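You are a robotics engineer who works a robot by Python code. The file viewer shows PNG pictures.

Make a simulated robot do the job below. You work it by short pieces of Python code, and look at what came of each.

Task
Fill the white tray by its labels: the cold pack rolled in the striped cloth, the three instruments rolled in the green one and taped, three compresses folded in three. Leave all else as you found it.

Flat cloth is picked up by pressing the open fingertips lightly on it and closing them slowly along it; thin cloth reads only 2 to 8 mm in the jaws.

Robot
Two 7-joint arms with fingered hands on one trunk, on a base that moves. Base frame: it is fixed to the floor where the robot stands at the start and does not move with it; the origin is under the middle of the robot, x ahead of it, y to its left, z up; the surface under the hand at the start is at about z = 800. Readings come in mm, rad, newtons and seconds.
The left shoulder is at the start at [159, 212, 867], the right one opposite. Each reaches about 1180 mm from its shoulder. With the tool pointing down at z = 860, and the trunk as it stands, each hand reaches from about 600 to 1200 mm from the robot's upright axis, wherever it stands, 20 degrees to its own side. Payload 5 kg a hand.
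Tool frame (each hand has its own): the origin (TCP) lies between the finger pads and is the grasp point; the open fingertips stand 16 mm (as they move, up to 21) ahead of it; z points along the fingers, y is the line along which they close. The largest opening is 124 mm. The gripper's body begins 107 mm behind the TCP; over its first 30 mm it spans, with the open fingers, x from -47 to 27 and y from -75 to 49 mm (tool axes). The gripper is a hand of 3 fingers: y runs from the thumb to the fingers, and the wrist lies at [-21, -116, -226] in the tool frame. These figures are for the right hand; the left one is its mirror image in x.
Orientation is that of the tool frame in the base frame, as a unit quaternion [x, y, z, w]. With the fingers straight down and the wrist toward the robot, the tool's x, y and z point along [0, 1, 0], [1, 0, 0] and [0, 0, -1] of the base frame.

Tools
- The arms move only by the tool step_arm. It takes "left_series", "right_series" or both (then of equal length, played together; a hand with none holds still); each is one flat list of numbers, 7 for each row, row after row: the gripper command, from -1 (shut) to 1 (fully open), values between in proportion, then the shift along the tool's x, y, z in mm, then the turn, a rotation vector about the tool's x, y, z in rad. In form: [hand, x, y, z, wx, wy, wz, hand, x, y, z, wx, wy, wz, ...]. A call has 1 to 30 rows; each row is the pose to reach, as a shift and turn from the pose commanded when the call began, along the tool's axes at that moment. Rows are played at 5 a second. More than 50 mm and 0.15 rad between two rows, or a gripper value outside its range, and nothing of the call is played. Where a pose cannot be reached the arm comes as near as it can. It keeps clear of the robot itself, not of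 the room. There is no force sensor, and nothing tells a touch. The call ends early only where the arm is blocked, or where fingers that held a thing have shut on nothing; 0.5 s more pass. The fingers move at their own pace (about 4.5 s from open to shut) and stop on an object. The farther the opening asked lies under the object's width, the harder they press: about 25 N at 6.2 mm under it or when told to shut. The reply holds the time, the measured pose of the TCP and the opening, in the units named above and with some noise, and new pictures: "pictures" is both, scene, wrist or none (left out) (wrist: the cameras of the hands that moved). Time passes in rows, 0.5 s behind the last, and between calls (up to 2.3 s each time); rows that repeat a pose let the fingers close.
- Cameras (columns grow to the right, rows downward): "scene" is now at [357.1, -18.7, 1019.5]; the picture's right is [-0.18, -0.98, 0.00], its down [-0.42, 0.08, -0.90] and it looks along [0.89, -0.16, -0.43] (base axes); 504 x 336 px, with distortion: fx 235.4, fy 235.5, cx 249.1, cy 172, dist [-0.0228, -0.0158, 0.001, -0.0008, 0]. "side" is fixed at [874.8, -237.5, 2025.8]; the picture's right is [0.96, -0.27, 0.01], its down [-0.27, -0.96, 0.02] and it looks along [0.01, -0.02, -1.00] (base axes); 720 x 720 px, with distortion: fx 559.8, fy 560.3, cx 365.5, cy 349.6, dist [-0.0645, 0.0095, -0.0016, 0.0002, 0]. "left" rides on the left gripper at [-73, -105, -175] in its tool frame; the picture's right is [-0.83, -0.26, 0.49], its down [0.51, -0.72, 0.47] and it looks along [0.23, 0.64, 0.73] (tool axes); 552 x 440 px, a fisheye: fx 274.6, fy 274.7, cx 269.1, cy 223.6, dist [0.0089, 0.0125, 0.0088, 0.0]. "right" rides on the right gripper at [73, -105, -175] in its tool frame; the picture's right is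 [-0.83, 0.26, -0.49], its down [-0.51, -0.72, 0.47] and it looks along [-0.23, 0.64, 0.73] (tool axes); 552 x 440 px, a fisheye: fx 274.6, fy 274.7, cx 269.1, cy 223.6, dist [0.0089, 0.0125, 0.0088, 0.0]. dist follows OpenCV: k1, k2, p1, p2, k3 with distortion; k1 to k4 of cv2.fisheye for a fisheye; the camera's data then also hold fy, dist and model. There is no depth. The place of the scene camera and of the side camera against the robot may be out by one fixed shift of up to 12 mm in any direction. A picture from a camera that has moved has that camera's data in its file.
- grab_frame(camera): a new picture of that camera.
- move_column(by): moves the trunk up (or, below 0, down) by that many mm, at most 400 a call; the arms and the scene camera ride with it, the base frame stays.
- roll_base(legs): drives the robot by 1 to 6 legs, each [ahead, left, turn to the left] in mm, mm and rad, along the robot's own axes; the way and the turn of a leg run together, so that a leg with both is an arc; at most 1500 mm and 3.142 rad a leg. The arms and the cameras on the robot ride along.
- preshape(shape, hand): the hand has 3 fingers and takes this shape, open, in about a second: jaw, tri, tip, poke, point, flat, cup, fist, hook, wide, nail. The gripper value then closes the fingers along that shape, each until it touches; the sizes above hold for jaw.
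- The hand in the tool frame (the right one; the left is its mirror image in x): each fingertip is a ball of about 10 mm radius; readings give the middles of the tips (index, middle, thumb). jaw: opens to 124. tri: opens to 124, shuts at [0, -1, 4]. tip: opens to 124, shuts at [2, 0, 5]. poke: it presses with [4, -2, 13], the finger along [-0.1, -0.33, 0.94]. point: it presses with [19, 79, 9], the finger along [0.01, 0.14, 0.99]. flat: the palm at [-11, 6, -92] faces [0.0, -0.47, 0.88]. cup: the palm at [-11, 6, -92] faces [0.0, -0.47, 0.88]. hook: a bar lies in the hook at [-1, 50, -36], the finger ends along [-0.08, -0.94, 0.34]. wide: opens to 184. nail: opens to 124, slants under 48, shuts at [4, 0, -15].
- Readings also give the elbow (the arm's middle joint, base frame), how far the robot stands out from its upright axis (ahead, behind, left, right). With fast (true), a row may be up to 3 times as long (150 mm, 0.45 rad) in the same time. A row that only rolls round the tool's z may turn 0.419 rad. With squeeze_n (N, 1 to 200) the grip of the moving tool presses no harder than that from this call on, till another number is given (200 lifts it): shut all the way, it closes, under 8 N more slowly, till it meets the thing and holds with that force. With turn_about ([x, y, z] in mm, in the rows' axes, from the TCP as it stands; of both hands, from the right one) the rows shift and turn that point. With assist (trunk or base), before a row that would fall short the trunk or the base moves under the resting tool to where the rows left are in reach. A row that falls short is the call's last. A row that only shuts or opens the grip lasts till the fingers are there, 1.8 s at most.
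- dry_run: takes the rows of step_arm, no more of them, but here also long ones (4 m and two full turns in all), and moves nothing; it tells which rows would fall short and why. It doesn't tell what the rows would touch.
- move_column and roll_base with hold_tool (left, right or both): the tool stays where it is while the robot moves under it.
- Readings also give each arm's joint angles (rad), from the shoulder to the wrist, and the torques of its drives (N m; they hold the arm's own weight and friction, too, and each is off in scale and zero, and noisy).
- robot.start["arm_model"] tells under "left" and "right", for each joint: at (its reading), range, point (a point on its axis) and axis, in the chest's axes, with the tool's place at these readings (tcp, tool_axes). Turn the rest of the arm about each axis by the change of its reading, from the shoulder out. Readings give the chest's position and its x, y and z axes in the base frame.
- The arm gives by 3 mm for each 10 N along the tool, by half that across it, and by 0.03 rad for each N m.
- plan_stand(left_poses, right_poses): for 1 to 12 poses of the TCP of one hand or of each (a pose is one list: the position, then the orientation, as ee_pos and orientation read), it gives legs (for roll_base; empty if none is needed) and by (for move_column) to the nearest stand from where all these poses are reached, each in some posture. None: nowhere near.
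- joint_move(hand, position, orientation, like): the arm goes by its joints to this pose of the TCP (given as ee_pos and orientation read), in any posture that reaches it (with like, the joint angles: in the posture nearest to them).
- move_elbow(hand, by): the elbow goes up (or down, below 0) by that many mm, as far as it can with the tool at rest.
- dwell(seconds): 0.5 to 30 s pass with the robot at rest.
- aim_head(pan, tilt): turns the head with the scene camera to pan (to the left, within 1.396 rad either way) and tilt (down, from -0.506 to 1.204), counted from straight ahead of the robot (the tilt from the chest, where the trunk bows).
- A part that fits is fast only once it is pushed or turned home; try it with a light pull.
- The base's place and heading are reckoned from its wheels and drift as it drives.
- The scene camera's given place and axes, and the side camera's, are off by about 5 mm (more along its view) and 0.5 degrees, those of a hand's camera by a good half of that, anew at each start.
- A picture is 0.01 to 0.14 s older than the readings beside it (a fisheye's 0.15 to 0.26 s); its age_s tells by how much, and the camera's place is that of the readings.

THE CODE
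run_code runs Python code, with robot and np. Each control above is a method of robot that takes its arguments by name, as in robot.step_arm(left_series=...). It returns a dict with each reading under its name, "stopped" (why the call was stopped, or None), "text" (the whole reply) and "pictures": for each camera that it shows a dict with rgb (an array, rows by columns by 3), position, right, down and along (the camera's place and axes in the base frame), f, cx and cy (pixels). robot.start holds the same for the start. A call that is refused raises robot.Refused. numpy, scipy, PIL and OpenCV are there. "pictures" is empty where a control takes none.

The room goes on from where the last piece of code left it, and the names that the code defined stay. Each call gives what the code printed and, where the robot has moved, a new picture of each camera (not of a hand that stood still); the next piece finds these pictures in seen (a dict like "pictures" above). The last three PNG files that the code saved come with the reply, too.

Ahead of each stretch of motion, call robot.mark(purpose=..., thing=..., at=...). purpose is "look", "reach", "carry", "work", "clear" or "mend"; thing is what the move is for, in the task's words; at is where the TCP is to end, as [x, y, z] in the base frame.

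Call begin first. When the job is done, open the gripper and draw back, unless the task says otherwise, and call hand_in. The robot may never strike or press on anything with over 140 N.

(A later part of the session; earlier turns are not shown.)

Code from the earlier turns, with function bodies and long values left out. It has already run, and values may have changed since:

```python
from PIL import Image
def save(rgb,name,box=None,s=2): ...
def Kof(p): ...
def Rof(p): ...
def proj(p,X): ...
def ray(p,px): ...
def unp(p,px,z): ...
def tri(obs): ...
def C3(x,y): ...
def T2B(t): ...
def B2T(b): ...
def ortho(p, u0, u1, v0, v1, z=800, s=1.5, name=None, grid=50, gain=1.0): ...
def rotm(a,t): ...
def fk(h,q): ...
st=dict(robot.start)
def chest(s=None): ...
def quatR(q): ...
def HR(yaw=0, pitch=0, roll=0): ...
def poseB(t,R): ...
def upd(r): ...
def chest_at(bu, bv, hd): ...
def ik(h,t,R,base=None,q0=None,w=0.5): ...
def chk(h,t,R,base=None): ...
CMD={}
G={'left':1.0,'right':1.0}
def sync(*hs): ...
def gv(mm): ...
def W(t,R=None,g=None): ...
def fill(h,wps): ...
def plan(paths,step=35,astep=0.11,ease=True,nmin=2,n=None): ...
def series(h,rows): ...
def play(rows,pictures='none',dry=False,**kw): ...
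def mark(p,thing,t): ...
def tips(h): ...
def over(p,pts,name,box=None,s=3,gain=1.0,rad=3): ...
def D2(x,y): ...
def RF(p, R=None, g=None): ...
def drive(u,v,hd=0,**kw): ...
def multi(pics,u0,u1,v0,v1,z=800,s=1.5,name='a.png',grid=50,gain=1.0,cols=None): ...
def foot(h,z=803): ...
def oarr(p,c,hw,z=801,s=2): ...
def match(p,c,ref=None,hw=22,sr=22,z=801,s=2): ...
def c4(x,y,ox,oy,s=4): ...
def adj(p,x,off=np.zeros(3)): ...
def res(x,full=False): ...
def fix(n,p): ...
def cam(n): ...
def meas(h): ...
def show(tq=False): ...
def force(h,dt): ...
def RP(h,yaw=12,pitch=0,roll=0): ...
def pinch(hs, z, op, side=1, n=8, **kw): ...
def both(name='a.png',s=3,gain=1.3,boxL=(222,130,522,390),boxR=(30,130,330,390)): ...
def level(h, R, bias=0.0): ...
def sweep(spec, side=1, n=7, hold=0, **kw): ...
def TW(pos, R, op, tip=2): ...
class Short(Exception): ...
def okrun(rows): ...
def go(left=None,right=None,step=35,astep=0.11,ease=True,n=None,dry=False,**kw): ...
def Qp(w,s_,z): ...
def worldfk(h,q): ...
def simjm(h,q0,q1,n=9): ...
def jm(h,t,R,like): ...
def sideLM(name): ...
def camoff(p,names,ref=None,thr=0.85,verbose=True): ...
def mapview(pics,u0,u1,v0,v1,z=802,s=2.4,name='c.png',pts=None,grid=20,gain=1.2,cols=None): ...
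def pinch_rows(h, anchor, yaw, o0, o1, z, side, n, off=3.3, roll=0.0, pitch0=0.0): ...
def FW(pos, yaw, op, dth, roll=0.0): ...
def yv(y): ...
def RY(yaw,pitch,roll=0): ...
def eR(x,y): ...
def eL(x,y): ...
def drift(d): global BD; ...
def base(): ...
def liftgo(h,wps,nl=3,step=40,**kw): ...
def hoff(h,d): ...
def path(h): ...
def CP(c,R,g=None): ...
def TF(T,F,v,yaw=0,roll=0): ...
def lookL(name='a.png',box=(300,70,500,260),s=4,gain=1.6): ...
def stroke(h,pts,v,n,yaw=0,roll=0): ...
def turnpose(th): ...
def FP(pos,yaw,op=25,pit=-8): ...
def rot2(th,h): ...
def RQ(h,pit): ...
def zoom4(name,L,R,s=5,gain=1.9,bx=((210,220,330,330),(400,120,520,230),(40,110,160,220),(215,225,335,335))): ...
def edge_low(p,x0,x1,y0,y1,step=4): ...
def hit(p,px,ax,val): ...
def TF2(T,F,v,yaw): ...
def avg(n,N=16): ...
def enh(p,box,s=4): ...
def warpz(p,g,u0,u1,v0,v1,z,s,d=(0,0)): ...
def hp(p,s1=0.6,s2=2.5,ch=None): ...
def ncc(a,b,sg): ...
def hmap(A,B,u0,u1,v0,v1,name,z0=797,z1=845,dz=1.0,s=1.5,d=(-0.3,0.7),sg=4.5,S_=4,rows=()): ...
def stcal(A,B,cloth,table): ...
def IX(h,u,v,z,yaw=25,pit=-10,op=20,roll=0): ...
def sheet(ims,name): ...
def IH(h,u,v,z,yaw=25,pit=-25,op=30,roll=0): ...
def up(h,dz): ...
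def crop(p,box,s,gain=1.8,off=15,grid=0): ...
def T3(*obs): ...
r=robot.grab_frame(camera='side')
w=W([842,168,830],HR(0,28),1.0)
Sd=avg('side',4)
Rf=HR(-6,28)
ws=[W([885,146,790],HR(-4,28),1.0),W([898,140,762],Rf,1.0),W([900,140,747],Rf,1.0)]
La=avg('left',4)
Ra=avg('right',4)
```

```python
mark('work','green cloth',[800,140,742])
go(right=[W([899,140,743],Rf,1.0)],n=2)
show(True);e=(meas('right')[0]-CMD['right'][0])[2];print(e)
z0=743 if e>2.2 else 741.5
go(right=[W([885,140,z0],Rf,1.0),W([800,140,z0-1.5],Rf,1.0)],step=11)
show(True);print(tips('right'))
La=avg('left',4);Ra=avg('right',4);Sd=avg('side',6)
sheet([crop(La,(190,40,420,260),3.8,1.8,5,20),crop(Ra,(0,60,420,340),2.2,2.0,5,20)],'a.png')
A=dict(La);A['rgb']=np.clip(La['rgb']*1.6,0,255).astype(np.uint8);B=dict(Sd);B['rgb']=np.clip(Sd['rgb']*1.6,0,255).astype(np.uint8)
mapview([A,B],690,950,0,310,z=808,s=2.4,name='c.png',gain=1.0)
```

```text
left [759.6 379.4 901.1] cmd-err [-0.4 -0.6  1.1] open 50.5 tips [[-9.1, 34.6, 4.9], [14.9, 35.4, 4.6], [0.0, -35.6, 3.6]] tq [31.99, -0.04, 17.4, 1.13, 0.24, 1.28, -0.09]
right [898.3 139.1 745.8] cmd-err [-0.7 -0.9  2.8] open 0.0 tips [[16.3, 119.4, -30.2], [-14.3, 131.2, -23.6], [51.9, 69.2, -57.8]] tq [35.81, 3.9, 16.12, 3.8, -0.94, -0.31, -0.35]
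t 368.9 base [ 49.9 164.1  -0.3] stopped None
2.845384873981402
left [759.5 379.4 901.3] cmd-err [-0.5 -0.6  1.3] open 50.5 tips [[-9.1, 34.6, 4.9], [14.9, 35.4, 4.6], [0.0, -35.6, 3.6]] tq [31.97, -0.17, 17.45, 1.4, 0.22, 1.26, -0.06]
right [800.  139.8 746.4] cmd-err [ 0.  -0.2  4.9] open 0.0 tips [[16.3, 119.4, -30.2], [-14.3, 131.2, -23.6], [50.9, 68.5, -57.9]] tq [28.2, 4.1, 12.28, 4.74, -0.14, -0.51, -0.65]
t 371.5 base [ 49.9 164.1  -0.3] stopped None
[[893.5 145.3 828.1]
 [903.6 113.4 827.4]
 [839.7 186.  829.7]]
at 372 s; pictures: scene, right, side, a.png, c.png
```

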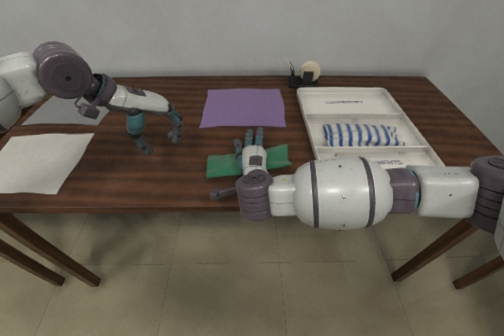

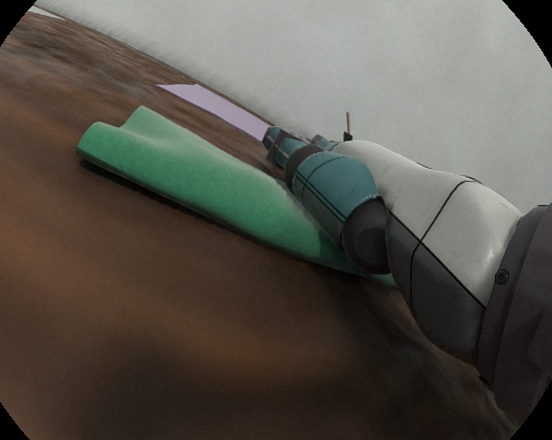

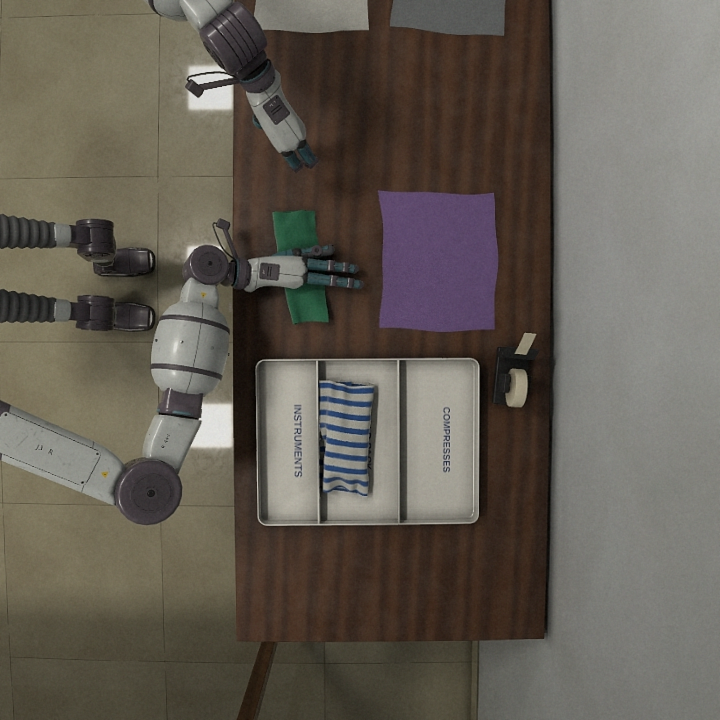

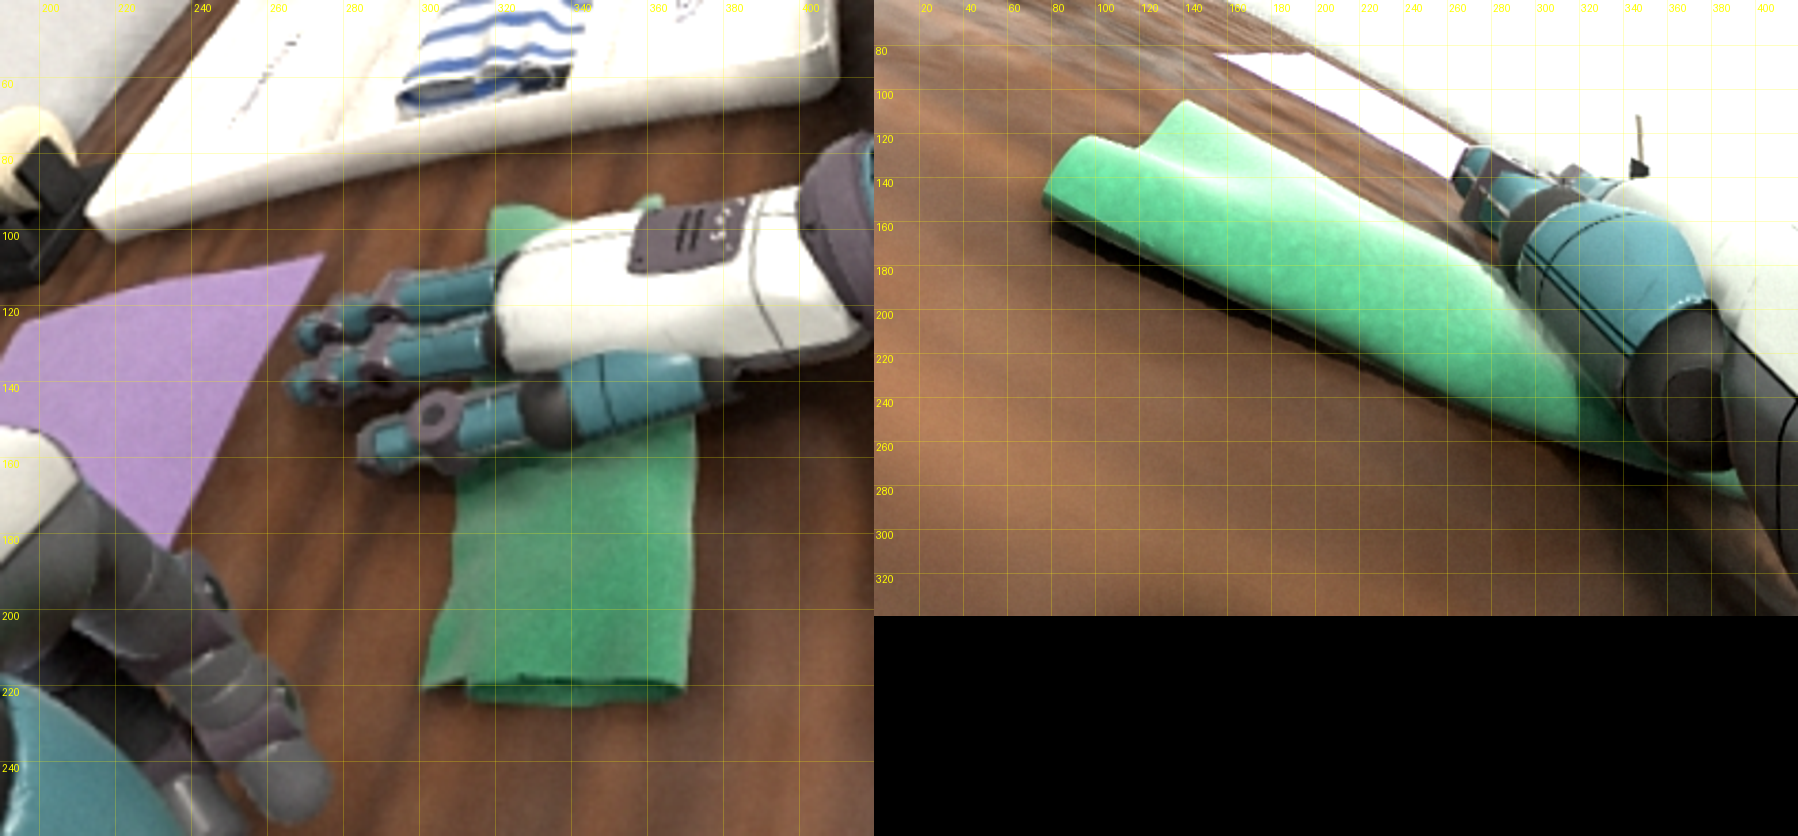

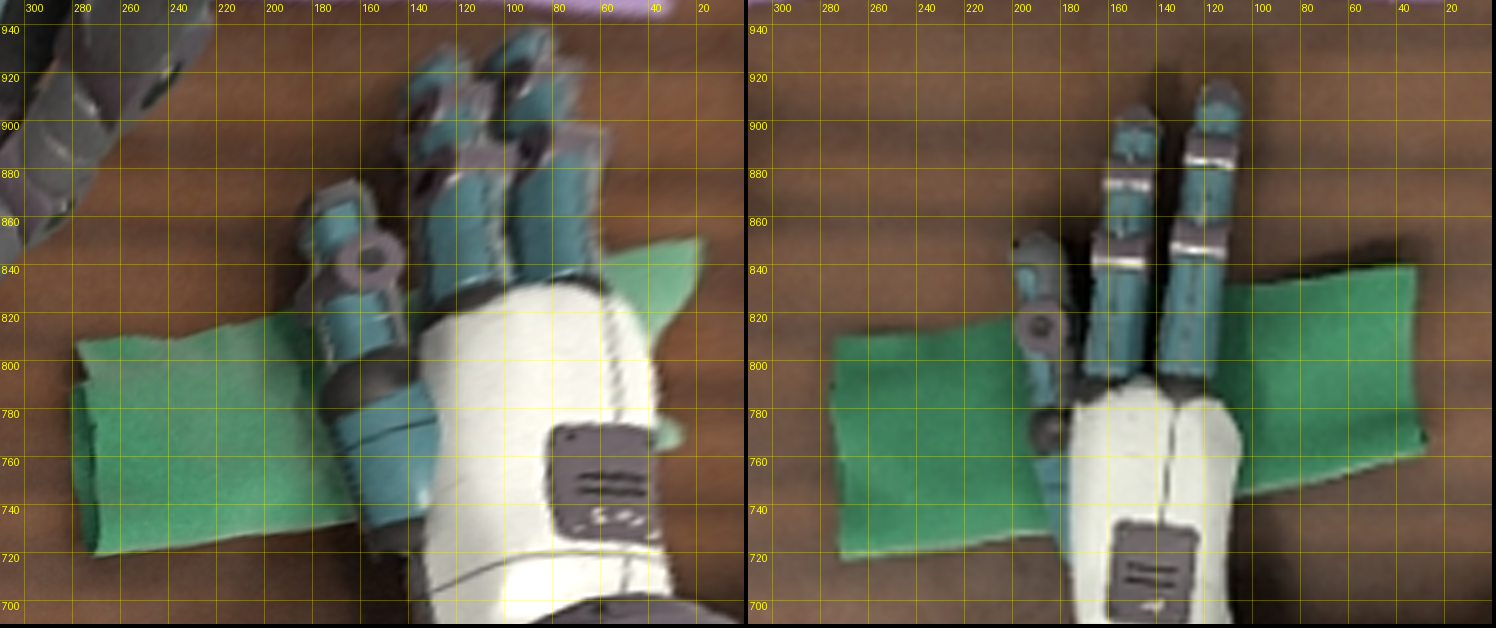

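```python
p,R_=CMD['right'];c=p+[-52,25,68]
R2=rotm([0,1,0],-np.radians(3))@R_;p2=c+rotm([0,1,0],-np.radians(3))@(p-c)
mark('work','green cloth',p2+[-50,0,-2.5])
go(right=[W(p2+[-8,0,0],R2,1.0),W(p2+[-50,0,-2.5],R2,1.0)],step=9)
show(True);print(tips('right'))
La=avg('left',4);Ra=avg('right',4);Sd=avg('side',6)
sheet([crop(La,(260,60,460,260),4,1.8,5,20),crop(Ra,(0,60,420,340),2.2,2.0,5,20)],'a.png')
A=dict(La);A['rgb']=np.clip(La['rgb']*1.6,0,255).astype(np.uint8);B=dict(Sd);B['rgb']=np.clip(Sd['rgb']*1.6,0,255).astype(np.uint8)
mapview([A,B],650,890,0,310,z=808,s=2.4,name='c.png',gain=1.0)
```

```text
left [759.3 379.3 901.3] cmd-err [-0.7 -0.7  1.3] open 50.5 tips [[-9.1, 34.6, 4.9], [14.9, 35.4, 4.6], [0.0, -35.6, 3.6]] tq [32.21, 0.51, 17.47, 1.14, 0.19, 1.2, -0.06]
right [753.3 140.2 747.6] cmd-err [-0.2  0.2  5.8] open 0.0 tips [[16.3, 119.4, -30.2], [-14.3, 131.2, -23.6], [51.5, 69.8, -58.4]] tq [24.58, 4.28, 9.69, 5.24, 0.49, -0.35, -0.8]
t 373.5 base [ 49.9 164.1  -0.3] stopped None
[[843.  145.2 833.4]
 [853.  113.3 833.1]
 [790.3 186.6 833.8]]
at 374 s; pictures: scene, right, side, a.png, c.png
```

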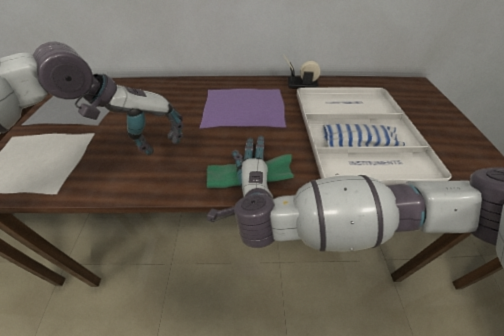

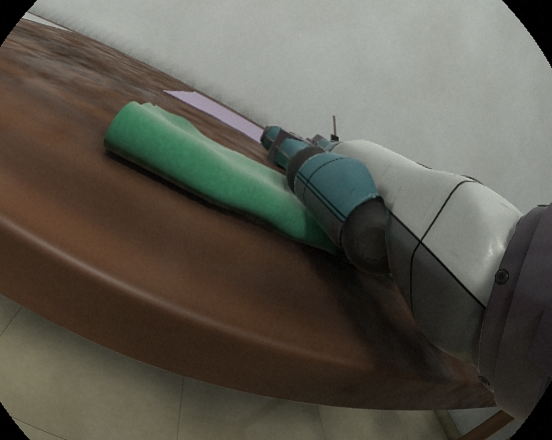

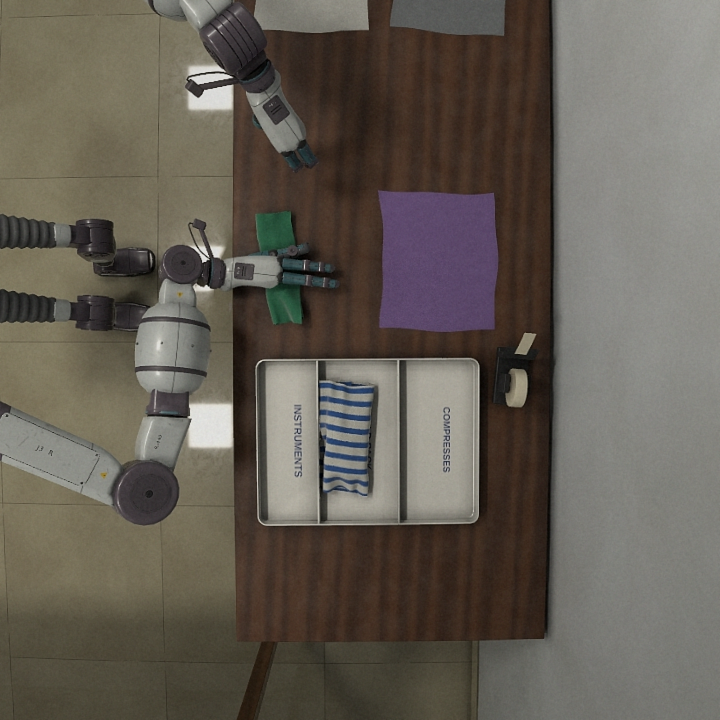

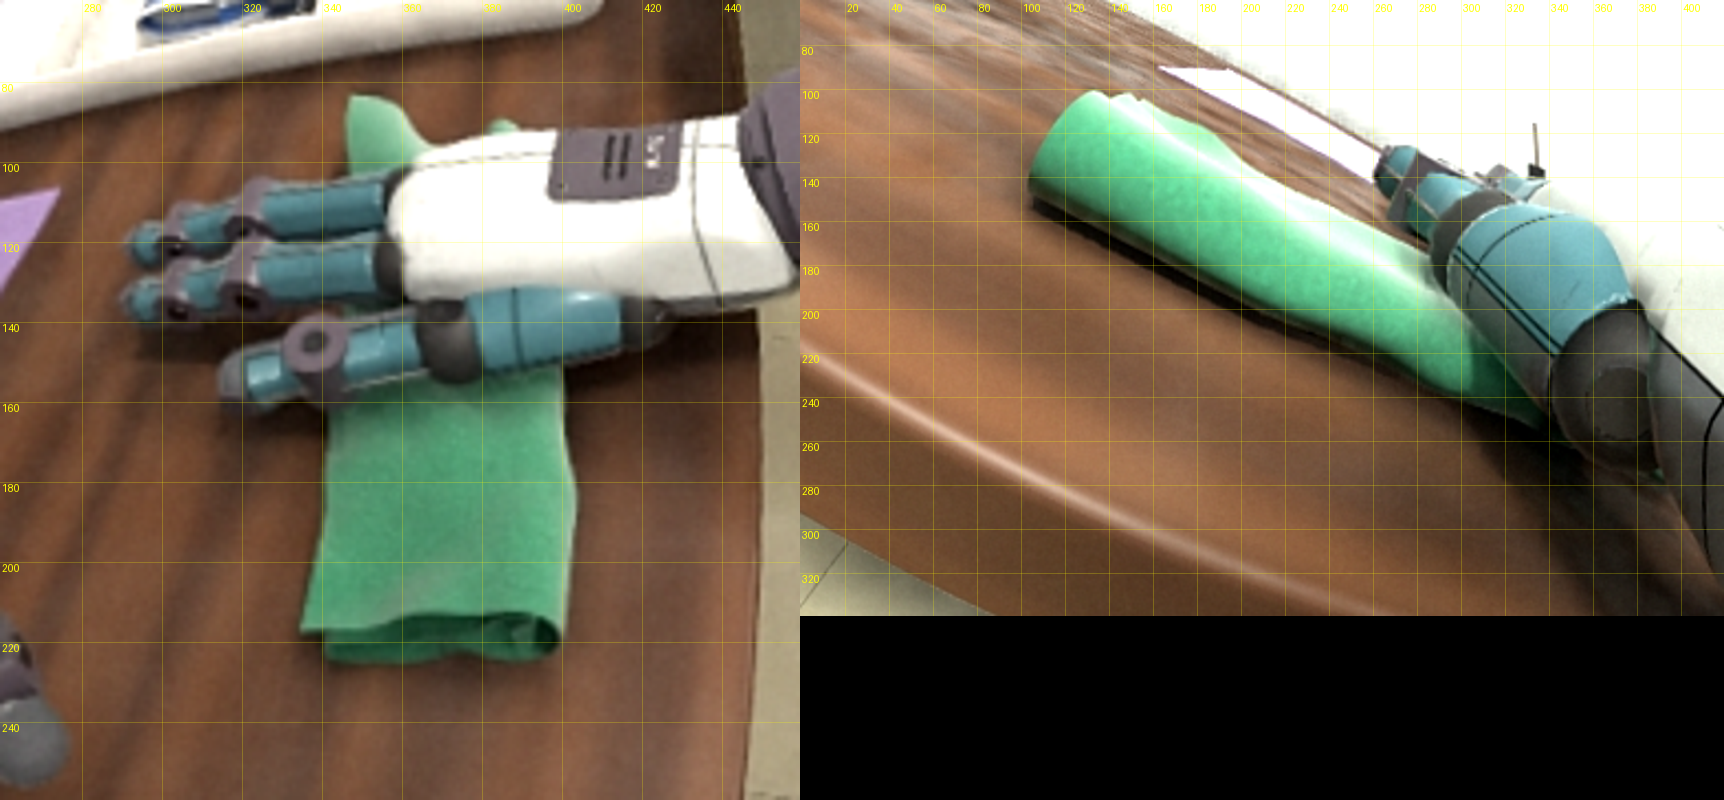

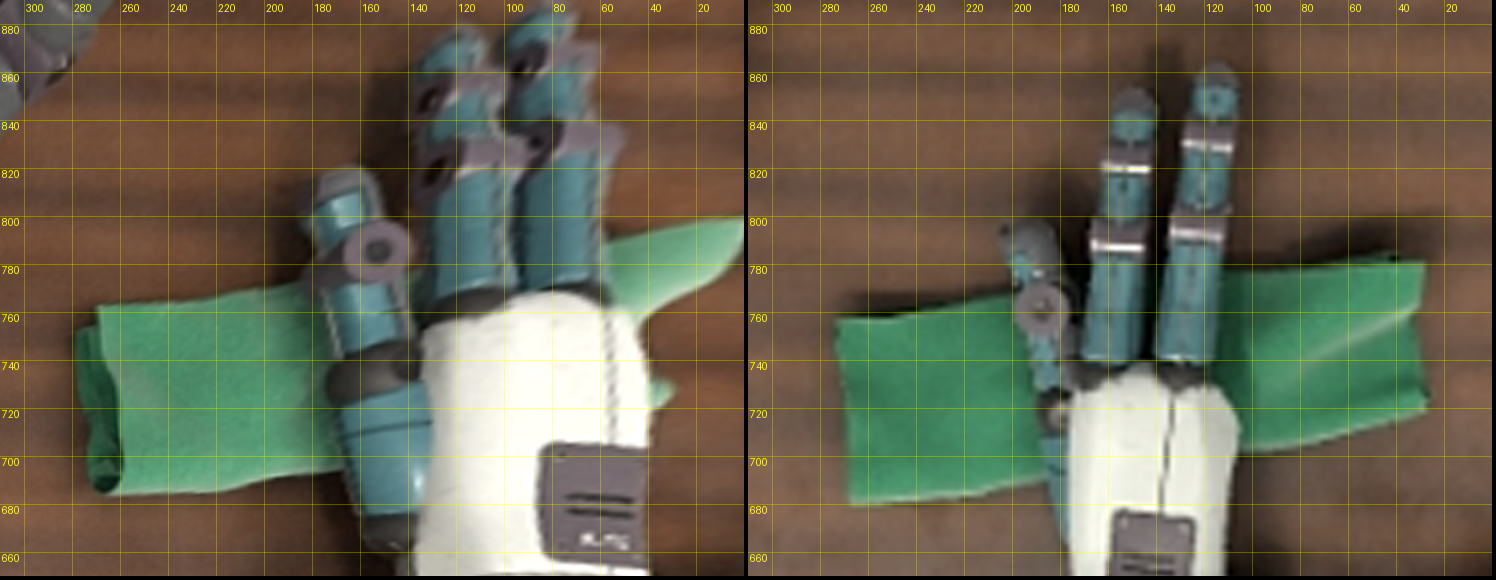

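```python
La=avg('left',30)
def cropg(p,box,s,gam=0.6,gain=1.0):
    a=np.clip(p['rgb'].astype(float)*gain/255,0,1)**gam*255
    im=Image.fromarray(a.astype(np.uint8)).crop(box);return im.resize((int(im.width*s),int(im.height*s)),Image.BICUBIC)
sheet([cropg(La,(325,190,415,240),16,0.7,1.8)],'a.png')
```

```text
at 374 s; pictures: a.png
```

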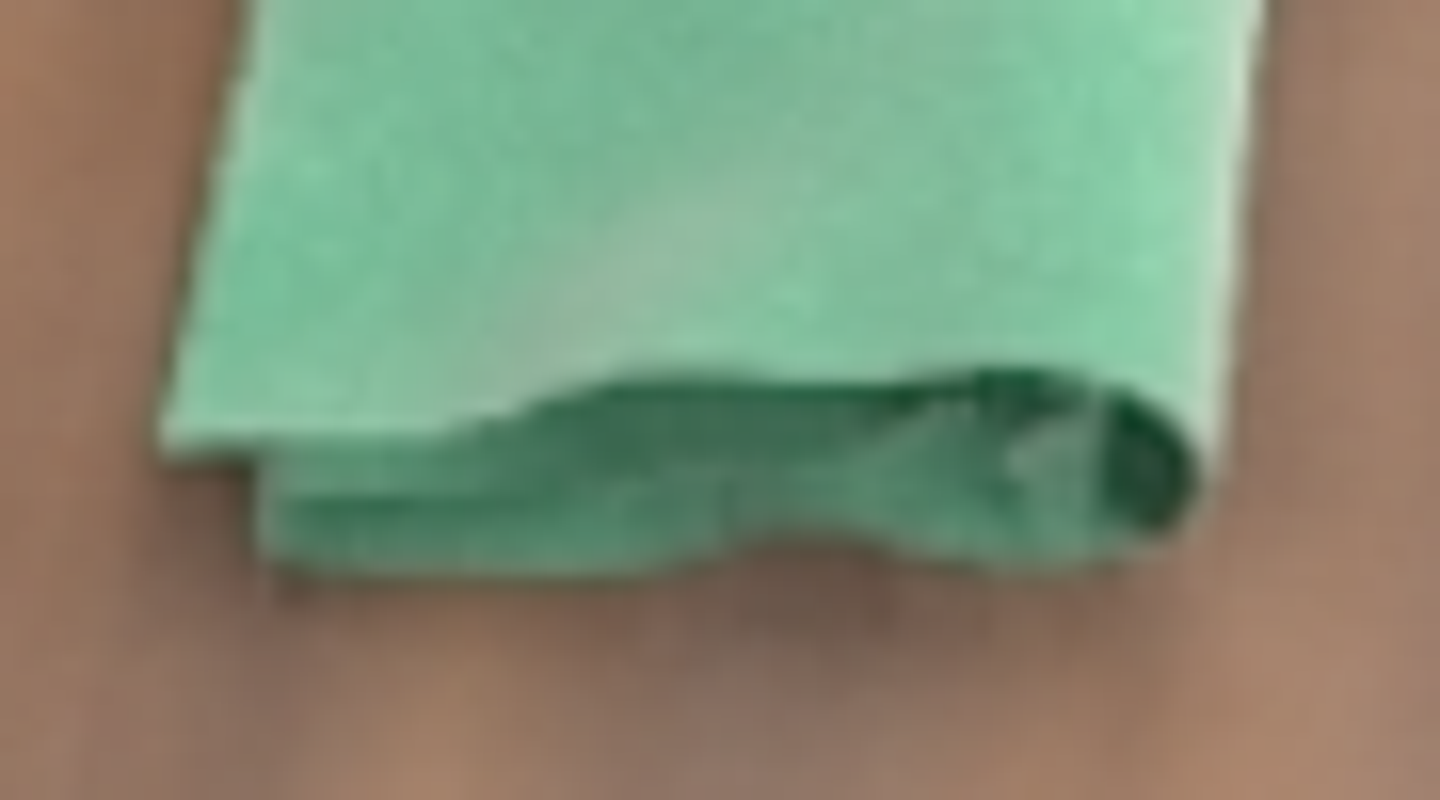

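```python
p,R_=CMD['right']
wr=[W(p+[2,0,18],R_,1.0),W([760,110,820],HR(2,20),1.0),W([725,70,885],HR(10,2),1.0)]
wl=[W([745,365,895],HR(-46,-3),gv(50)),W([725,335,885],HR(-41,-7),gv(50)),W([705,305,872],HR(-36,-11),gv(50))]
mark('clear','green cloth',wr[-1][0])
go(left=wl,right=wr,step=30)
r=upd(robot.preshape(shape='jaw',hand='right'));G['right']=1;sync('right')
show()
La=avg('left',10);Ra=avg('right',10);Sd=avg('side',6)
ps=[]
for p in (La,Ra,Sd):
    A=dict(p);A['rgb']=np.clip((p['rgb']-15)*1.8,0,255).astype(np.uint8);ps.append(A)
mapview(ps,650,820,0,310,z=810,s=2.6,name='c.png',gain=1.0,cols=2)
```

```text
left [705.3 304.7 872.8] cmd-err [ 0.3 -0.3  0.8] open 50.5 tips [[-9.1, 34.6, 4.9], [14.9, 35.4, 4.6], [0.0, -35.6, 3.6]] 
right [724.4  70.  885.7] cmd-err [0. 0. 0.] open 120.1 tips [[9.1, 72.8, 3.0], [-14.9, 73.9, 4.6], [12.5, -62.9, 5.1]] 
t 377.2 base [ 49.8 164.1  -0.3] stopped None
at 377 s; pictures: scene, right, left, side, c.png
```

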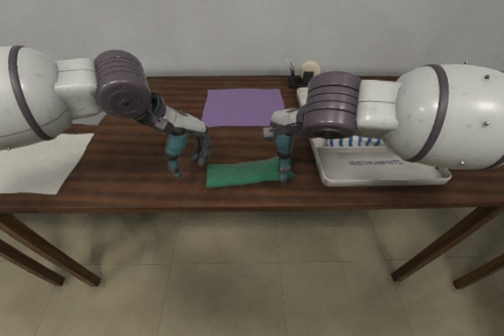

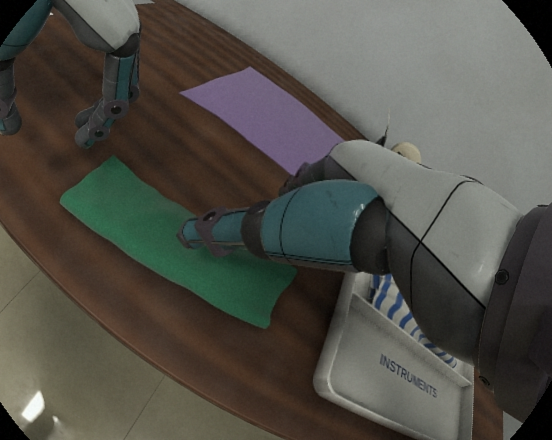

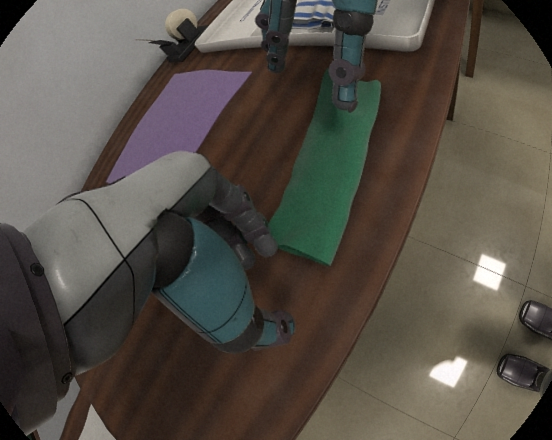

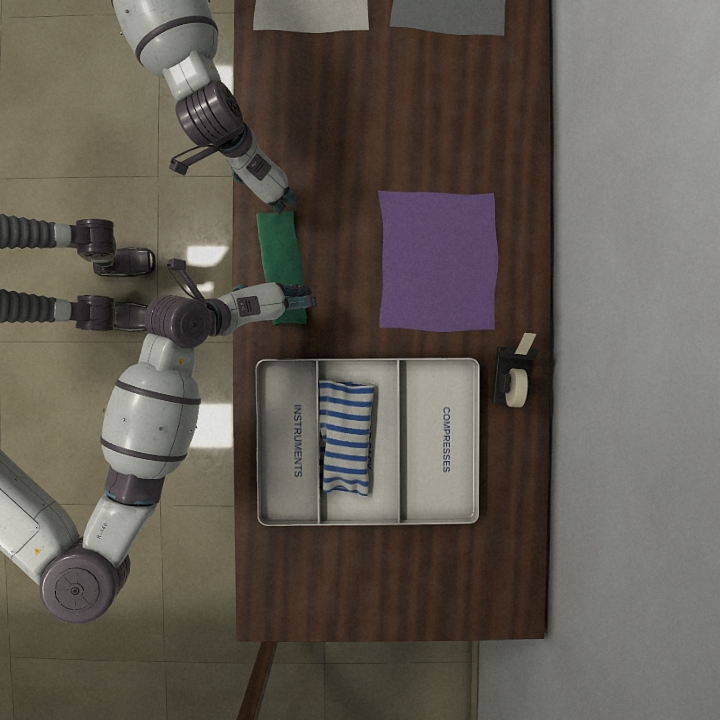

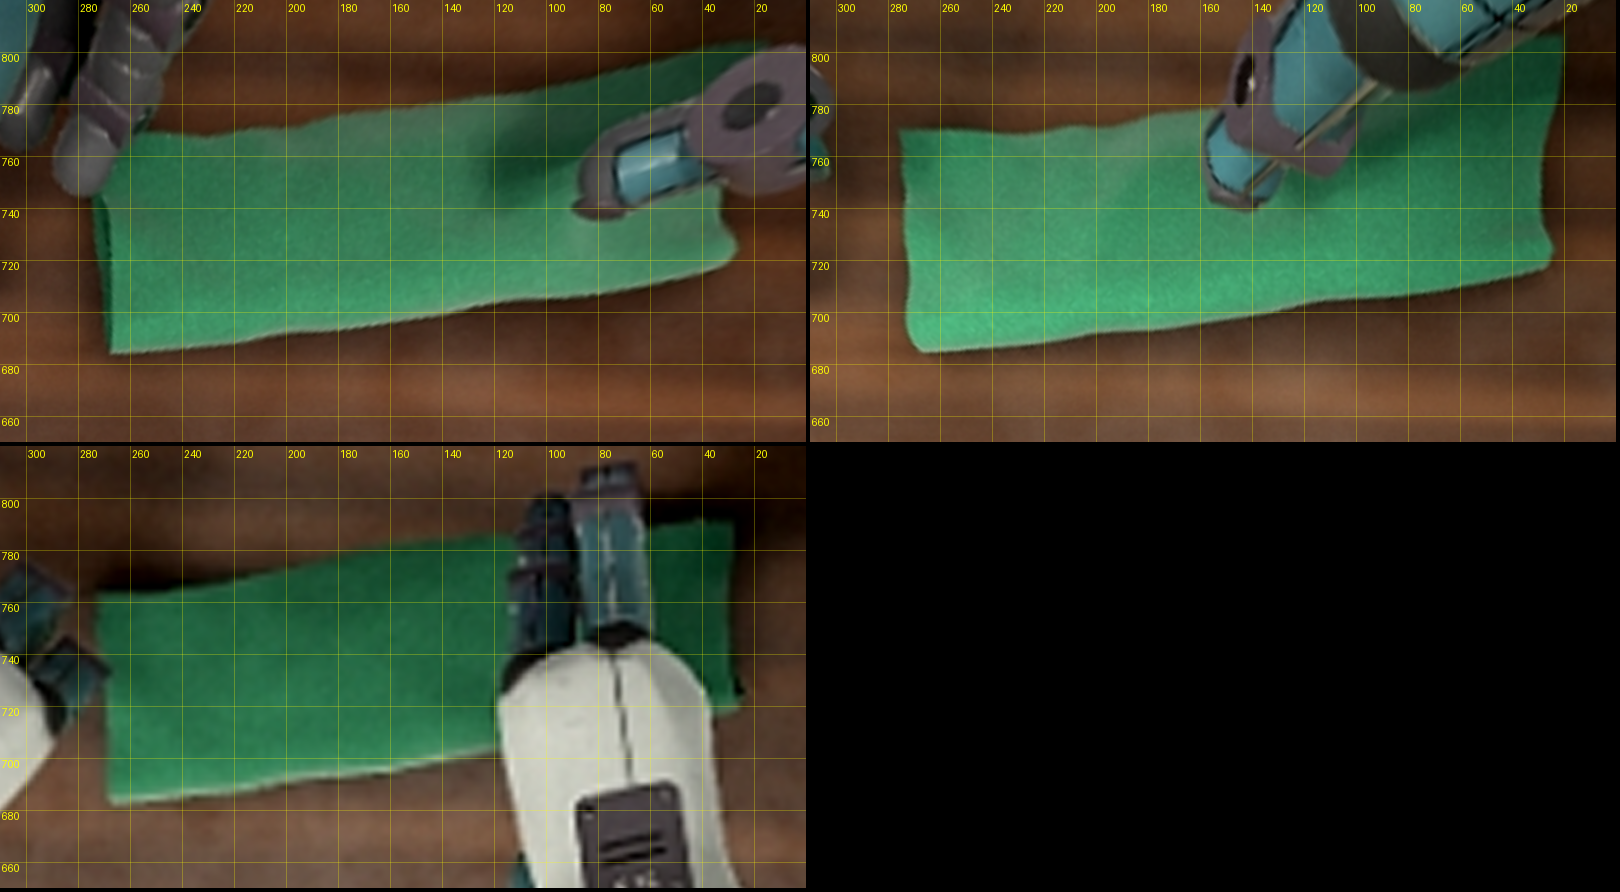

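```python
aL=dict(yaw=33,pit=-14,op=50,roll=0);aR=dict(yaw=16,pit=-12,op=84,roll=0)
wl=[IH('left',720,268,850,**aL),IH('left',716,258,830,**aL),IH('left',716,257,811.5,**aL)]
wr=[IH('right',770,76,868,yaw=13,pit=-5,op=100),IH('right',743,69,836,**aR),IH('right',742,68,813,**aR)]
mark('reach','green cloth',wr[-1][0])
go(left=wl,right=wr,n=12)
show();print(tips('left'),tips('right'))
eL=(meas('left')[0]-CMD['left'][0])[2];eR=(meas('right')[0]-CMD['right'][0])[2]
La=avg('left',4);Ra=avg('right',4)
ps=[]
for p in (La,Ra):
    A=dict(p);A['rgb']=np.clip((p['rgb']-15)*1.8,0,255).astype(np.uint8);ps.append(A)
mapview(ps,650,820,0,310,z=805,s=2.6,name='c.png',gain=1.0,cols=2)
```

```text
left [693.5 280.5 826.9] cmd-err [-0.  -1.2  2.2] open 50.5 tips [[-9.2, 34.2, 6.2], [14.9, 35.4, 4.6], [0.0, -35.6, 3.6]] 
right [696.6  46.7 830.8] cmd-err [-0.4  0.4  2.2] open 82.8 tips [[7.5, 50.6, 5.0], [-15.4, 51.4, 3.3], [-0.6, -52.8, 4.4]] 
t 380.1 base [ 49.8 164.1  -0.3] stopped None
[[715.2 255.5 812.8]
 [729.6 274.9 814.1]
 [663.8 299.8 831.8]] [[741.2  67.2 815.7]
 [748.5  45.5 817.1]
 [646.2  31.7 837.3]]
at 380 s; pictures: scene, right, left, side, c.png
```

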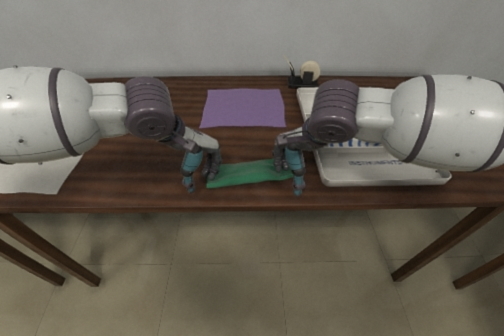

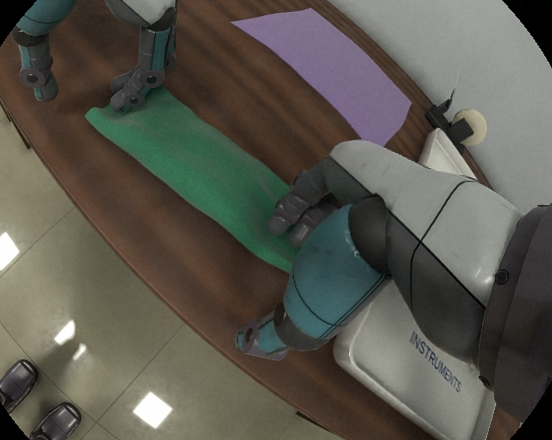

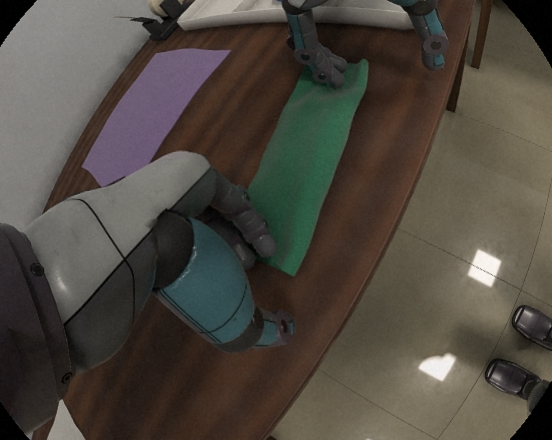

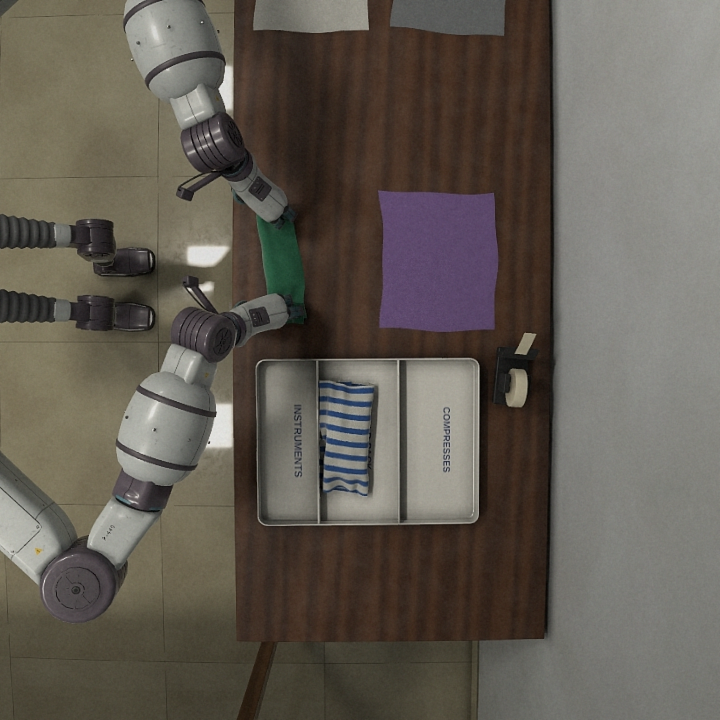

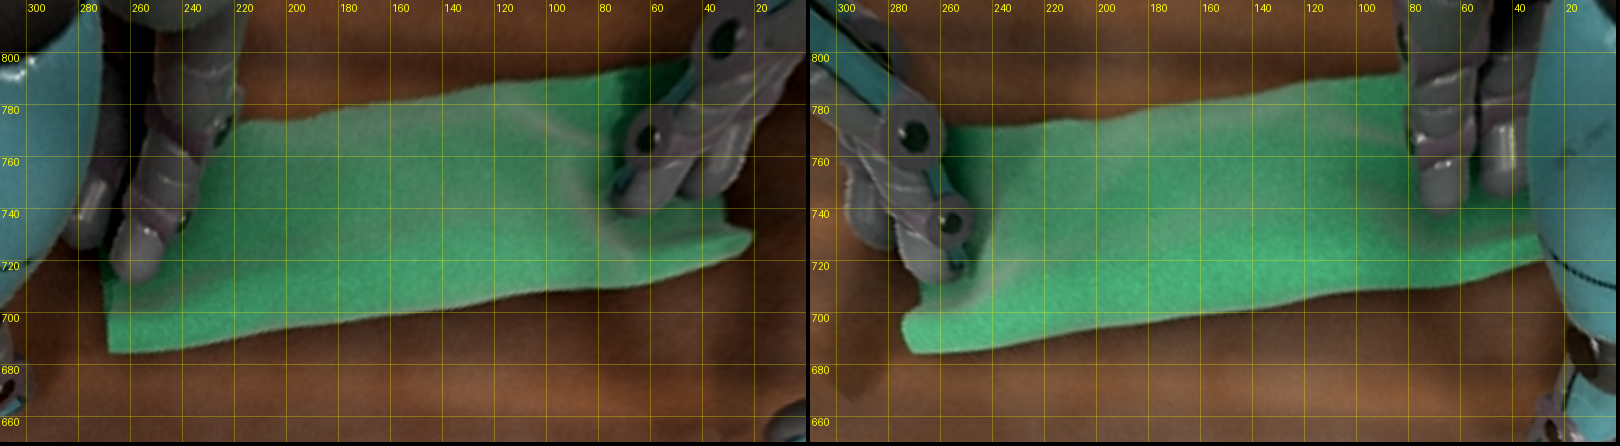

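```python
wl=[IH('left',722,257,810.8,**aL),IH('left',888,258,810.8,**aL)]
wr=[IH('right',747,68,812.3,**aR),IH('right',882,66,812.3,**aR)]
mark('work','green cloth',wr[-1][0])
go(left=wl,right=wr,step=18)
show();print(tips('left'),tips('right'))
La=avg('left',16);Ra=avg('right',16)
ps=[]
for p in (La,Ra):
    A=dict(p);A['rgb']=np.clip((p['rgb']-15)*1.8,0,255).astype(np.uint8);ps.append(A)
mapview(ps,810,980,0,310,z=808,s=2.6,name='a.png',gain=1.0,cols=2)
d=stcal(La,Ra,(865,915,120,220),(760,830,110,220))
Z,Q=hmap(La,Ra,830,960,70,260,'c.png',z0=792,z1=832,dz=0.5,sg=3.5,d=d,rows=())
us=np.arange(840,950,5);print('u  ',' '.join('%3d'%u for u in us))
for v in (230,220,200,180,160,140,120,110,100):
    print('%3d'%v,' '.join(('%3d'%round(Z[int((960-u)*1.5),int((260-v)*1.5)]-799) if Q[int((960-u)*1.5),int((260-v)*1.5)]>.4 else '  .') for u in us))
```

```text
left [864.4 281.2 827.6] cmd-err [-1.2 -1.5  3.6] open 49.4 tips [[-8.2, 34.6, 6.4], [14.9, 35.4, 4.6], [0.0, -35.6, 3.6]] 
right [836.2  45.  831.3] cmd-err [-0.7  0.8  3.4] open 84.4 tips [[8.9, 52.4, 4.6], [-16.8, 52.5, 5.9], [-0.1, -52.5, 4.7]] 
t 383.0 base [ 49.8 164.1  -0.3] stopped None
[[886.8 256.8 813.3]
 [900.4 275.5 814.8]
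 [834.6 300.5 832.5]] [[882.2  67.4 816.2]
 [889.   42.7 814.8]
 [785.9  30.6 837.4]]
du (np.float32(0.4663957), np.float64(0.5)) dv (np.float32(0.8481821), np.float64(0.0))
u   835 840 845 850 855 860 865 870 875 880 885 890 895 900 905 910 915 920 925 930 935 940 945 950 955
u   840 845 850 855 860 865 870 875 880 885 890 895 900 905 910 915 920 925 930 935 940 945
230  32  25  14   7  -4  -6   .   .   .   .   .   .   .   .  18  16   .   .   .   0  -6   .
220  28  20  16  -5  -7  -7   .   .   .   .  16  16   8   .  18  32  14  10   6   2   0  -5
200  18   5  -1  -6  -7  22  22  21  20  20  19   .  32  31  26  23  27  11   6   4   2  10
180   0  -4  -7  -7  22  22  23   .   .  18  18  17  16  17  14   8  -1  -4   2   2   4  10
160   0  -2  -4  -6  22  24  23   .   .   .  16   .   .   .  29  23  18  13  10   6   4   8
140   2   0   0  -3  22  22  22  22  21  18  16  15  21  13  13  22  17  12   8   6   4   4
120   4   2   2   2  20  20  20  20  19   .   .  16  16  32  32  25  16  11   9   8   4  10
110   6   4   2   2  19  20   6   8   .   .   .   .  15  22  19  17  14  32  26  23  16  13
100   5   3   2   2  -6   .   .   .   .   .   .   .   .  32  10   8   4  32  29  26  26  18
at 383 s; pictures: scene, right, left, side, a.png, c.png
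```

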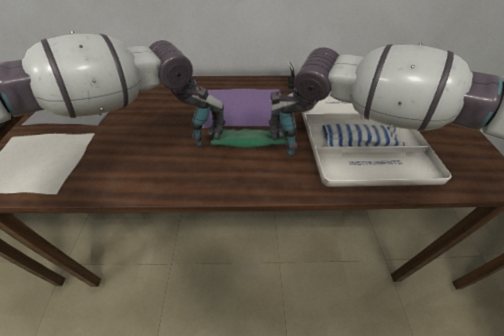

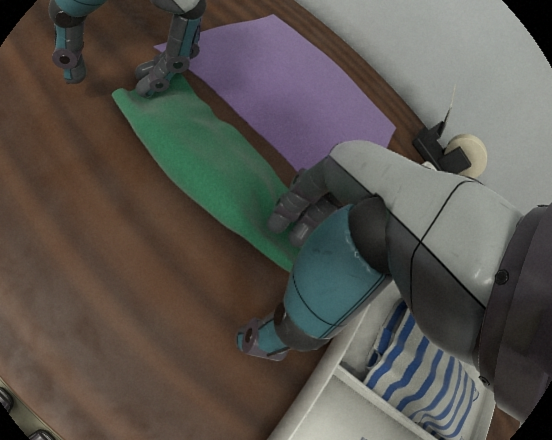

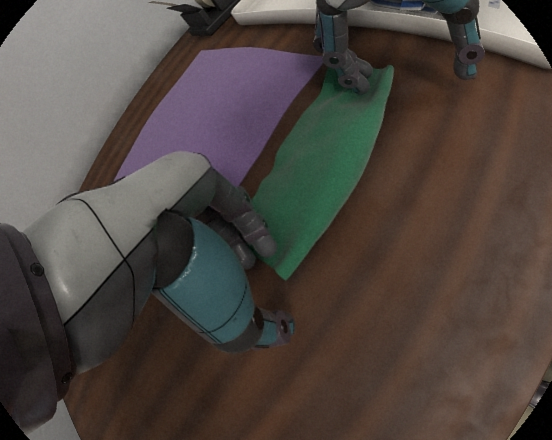

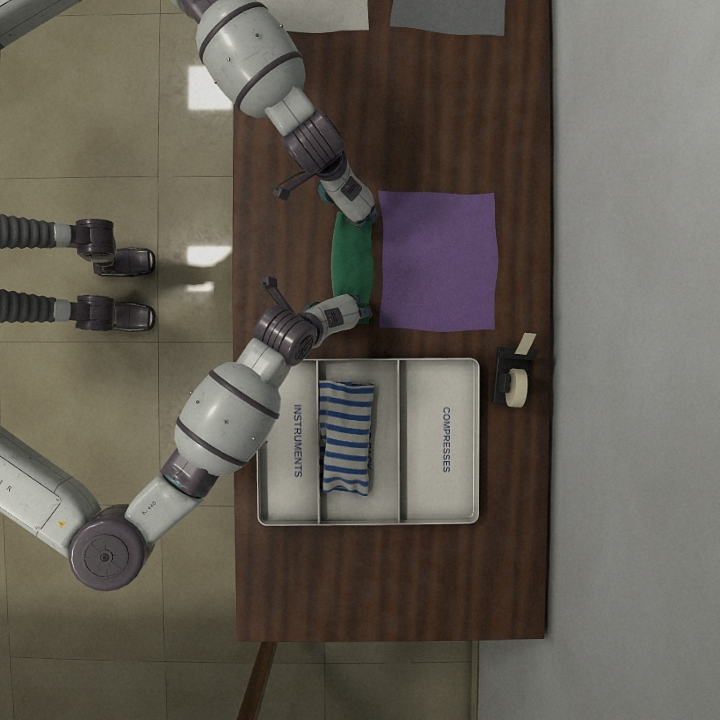

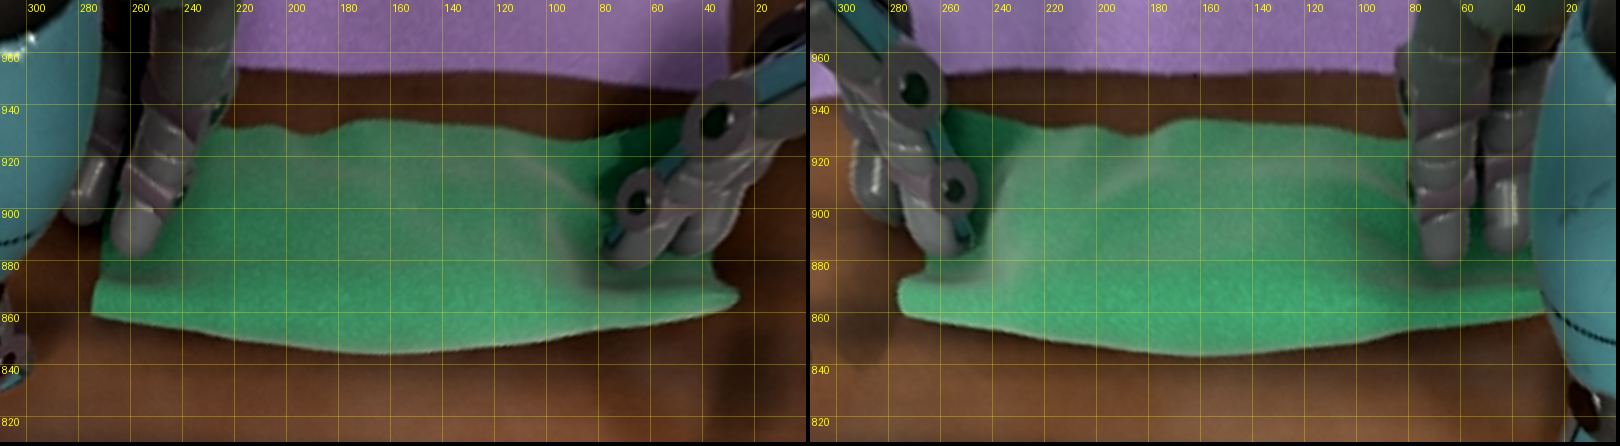

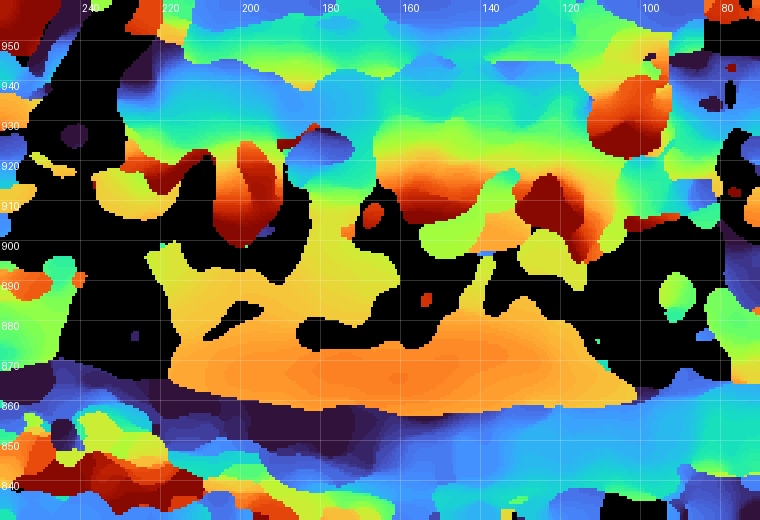

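```python
aR=dict(yaw=33,pit=-12,op=84,roll=0)
wl=[up('left',20),IH('left',896,232,846,**aL),IH('left',900,208,836,**aL),IH('left',899,207,822,**aL)]
wr=[up('right',20),IH('right',894,100,846,yaw=25,pit=-12,op=84),IH('right',900,127,837,**aR),IH('right',899,128,823.5,**aR)]
mark('reach','green cloth',wr[-1][0])
go(left=wl,right=wr,step=16)
show();print(tips('left'),tips('right'))
wl=[IH('left',829,207,822,**aL)];wr=[IH('right',829,128,823.5,**aR)]
mark('work','green cloth',wr[-1][0])
go(left=wl,right=wr,step=10)
show();print(tips('left'),tips('right'))
La=avg('left',10);Ra=avg('right',10);Sd=avg('side',8)
ps=[]
for p in (La,Ra,Sd):
    A=dict(p);A['rgb']=np.clip((p['rgb']-15)*1.8,0,255).astype(np.uint8);ps.append(A)
mapview(ps,750,920,0,310,z=810,s=2.6,name='a.png',gain=1.0,cols=2)
```

```text
left [876.  231.4 836.3] cmd-err [-0.6 -0.3  1.1] open 50.9 tips [[-9.3, 34.2, 3.8], [14.9, 35.4, 4.6], [0.0, -35.6, 3.6]] 
right [862.9  94.4 840.4] cmd-err [0.6 0.4 1.3] open 84.4 tips [[7.5, 51.6, 4.4], [-16.8, 52.5, 5.9], [-0.1, -52.5, 4.7]] 
t 386.0 base [ 49.9 164.1  -0.3] stopped None
[[898.  206.  824.4]
 [912.  225.8 823.4]
 [846.3 250.7 841.3]] [[900.4 127.7 825.7]
 [914.1 107.6 823.9]
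 [819.   65.8 846.6]]
left [806.  230.9 836.7] cmd-err [-0.6 -0.8  1.5] open 50.5 tips [[-7.3, 35.1, 4.9], [14.9, 35.4, 4.6], [0.0, -35.6, 3.6]] 
right [792.4  93.7 839.6] cmd-err [ 0.1 -0.3  0.5] open 83.2 tips [[9.0, 51.8, 4.6], [-16.8, 52.5, 5.9], [-0.1, -52.5, 4.7]] 
t 388.3 base [ 49.9 164.1  -0.3] stopped None
[[829.6 206.8 823.7]
 [842.  225.2 823.9]
 [776.3 250.2 841.6]] [[829.2 128.3 824.5]
 [843.6 106.9 823. ]
 [748.5  65.2 845.8]]
at 389 s; pictures: scene, right, left, side, a.png
```

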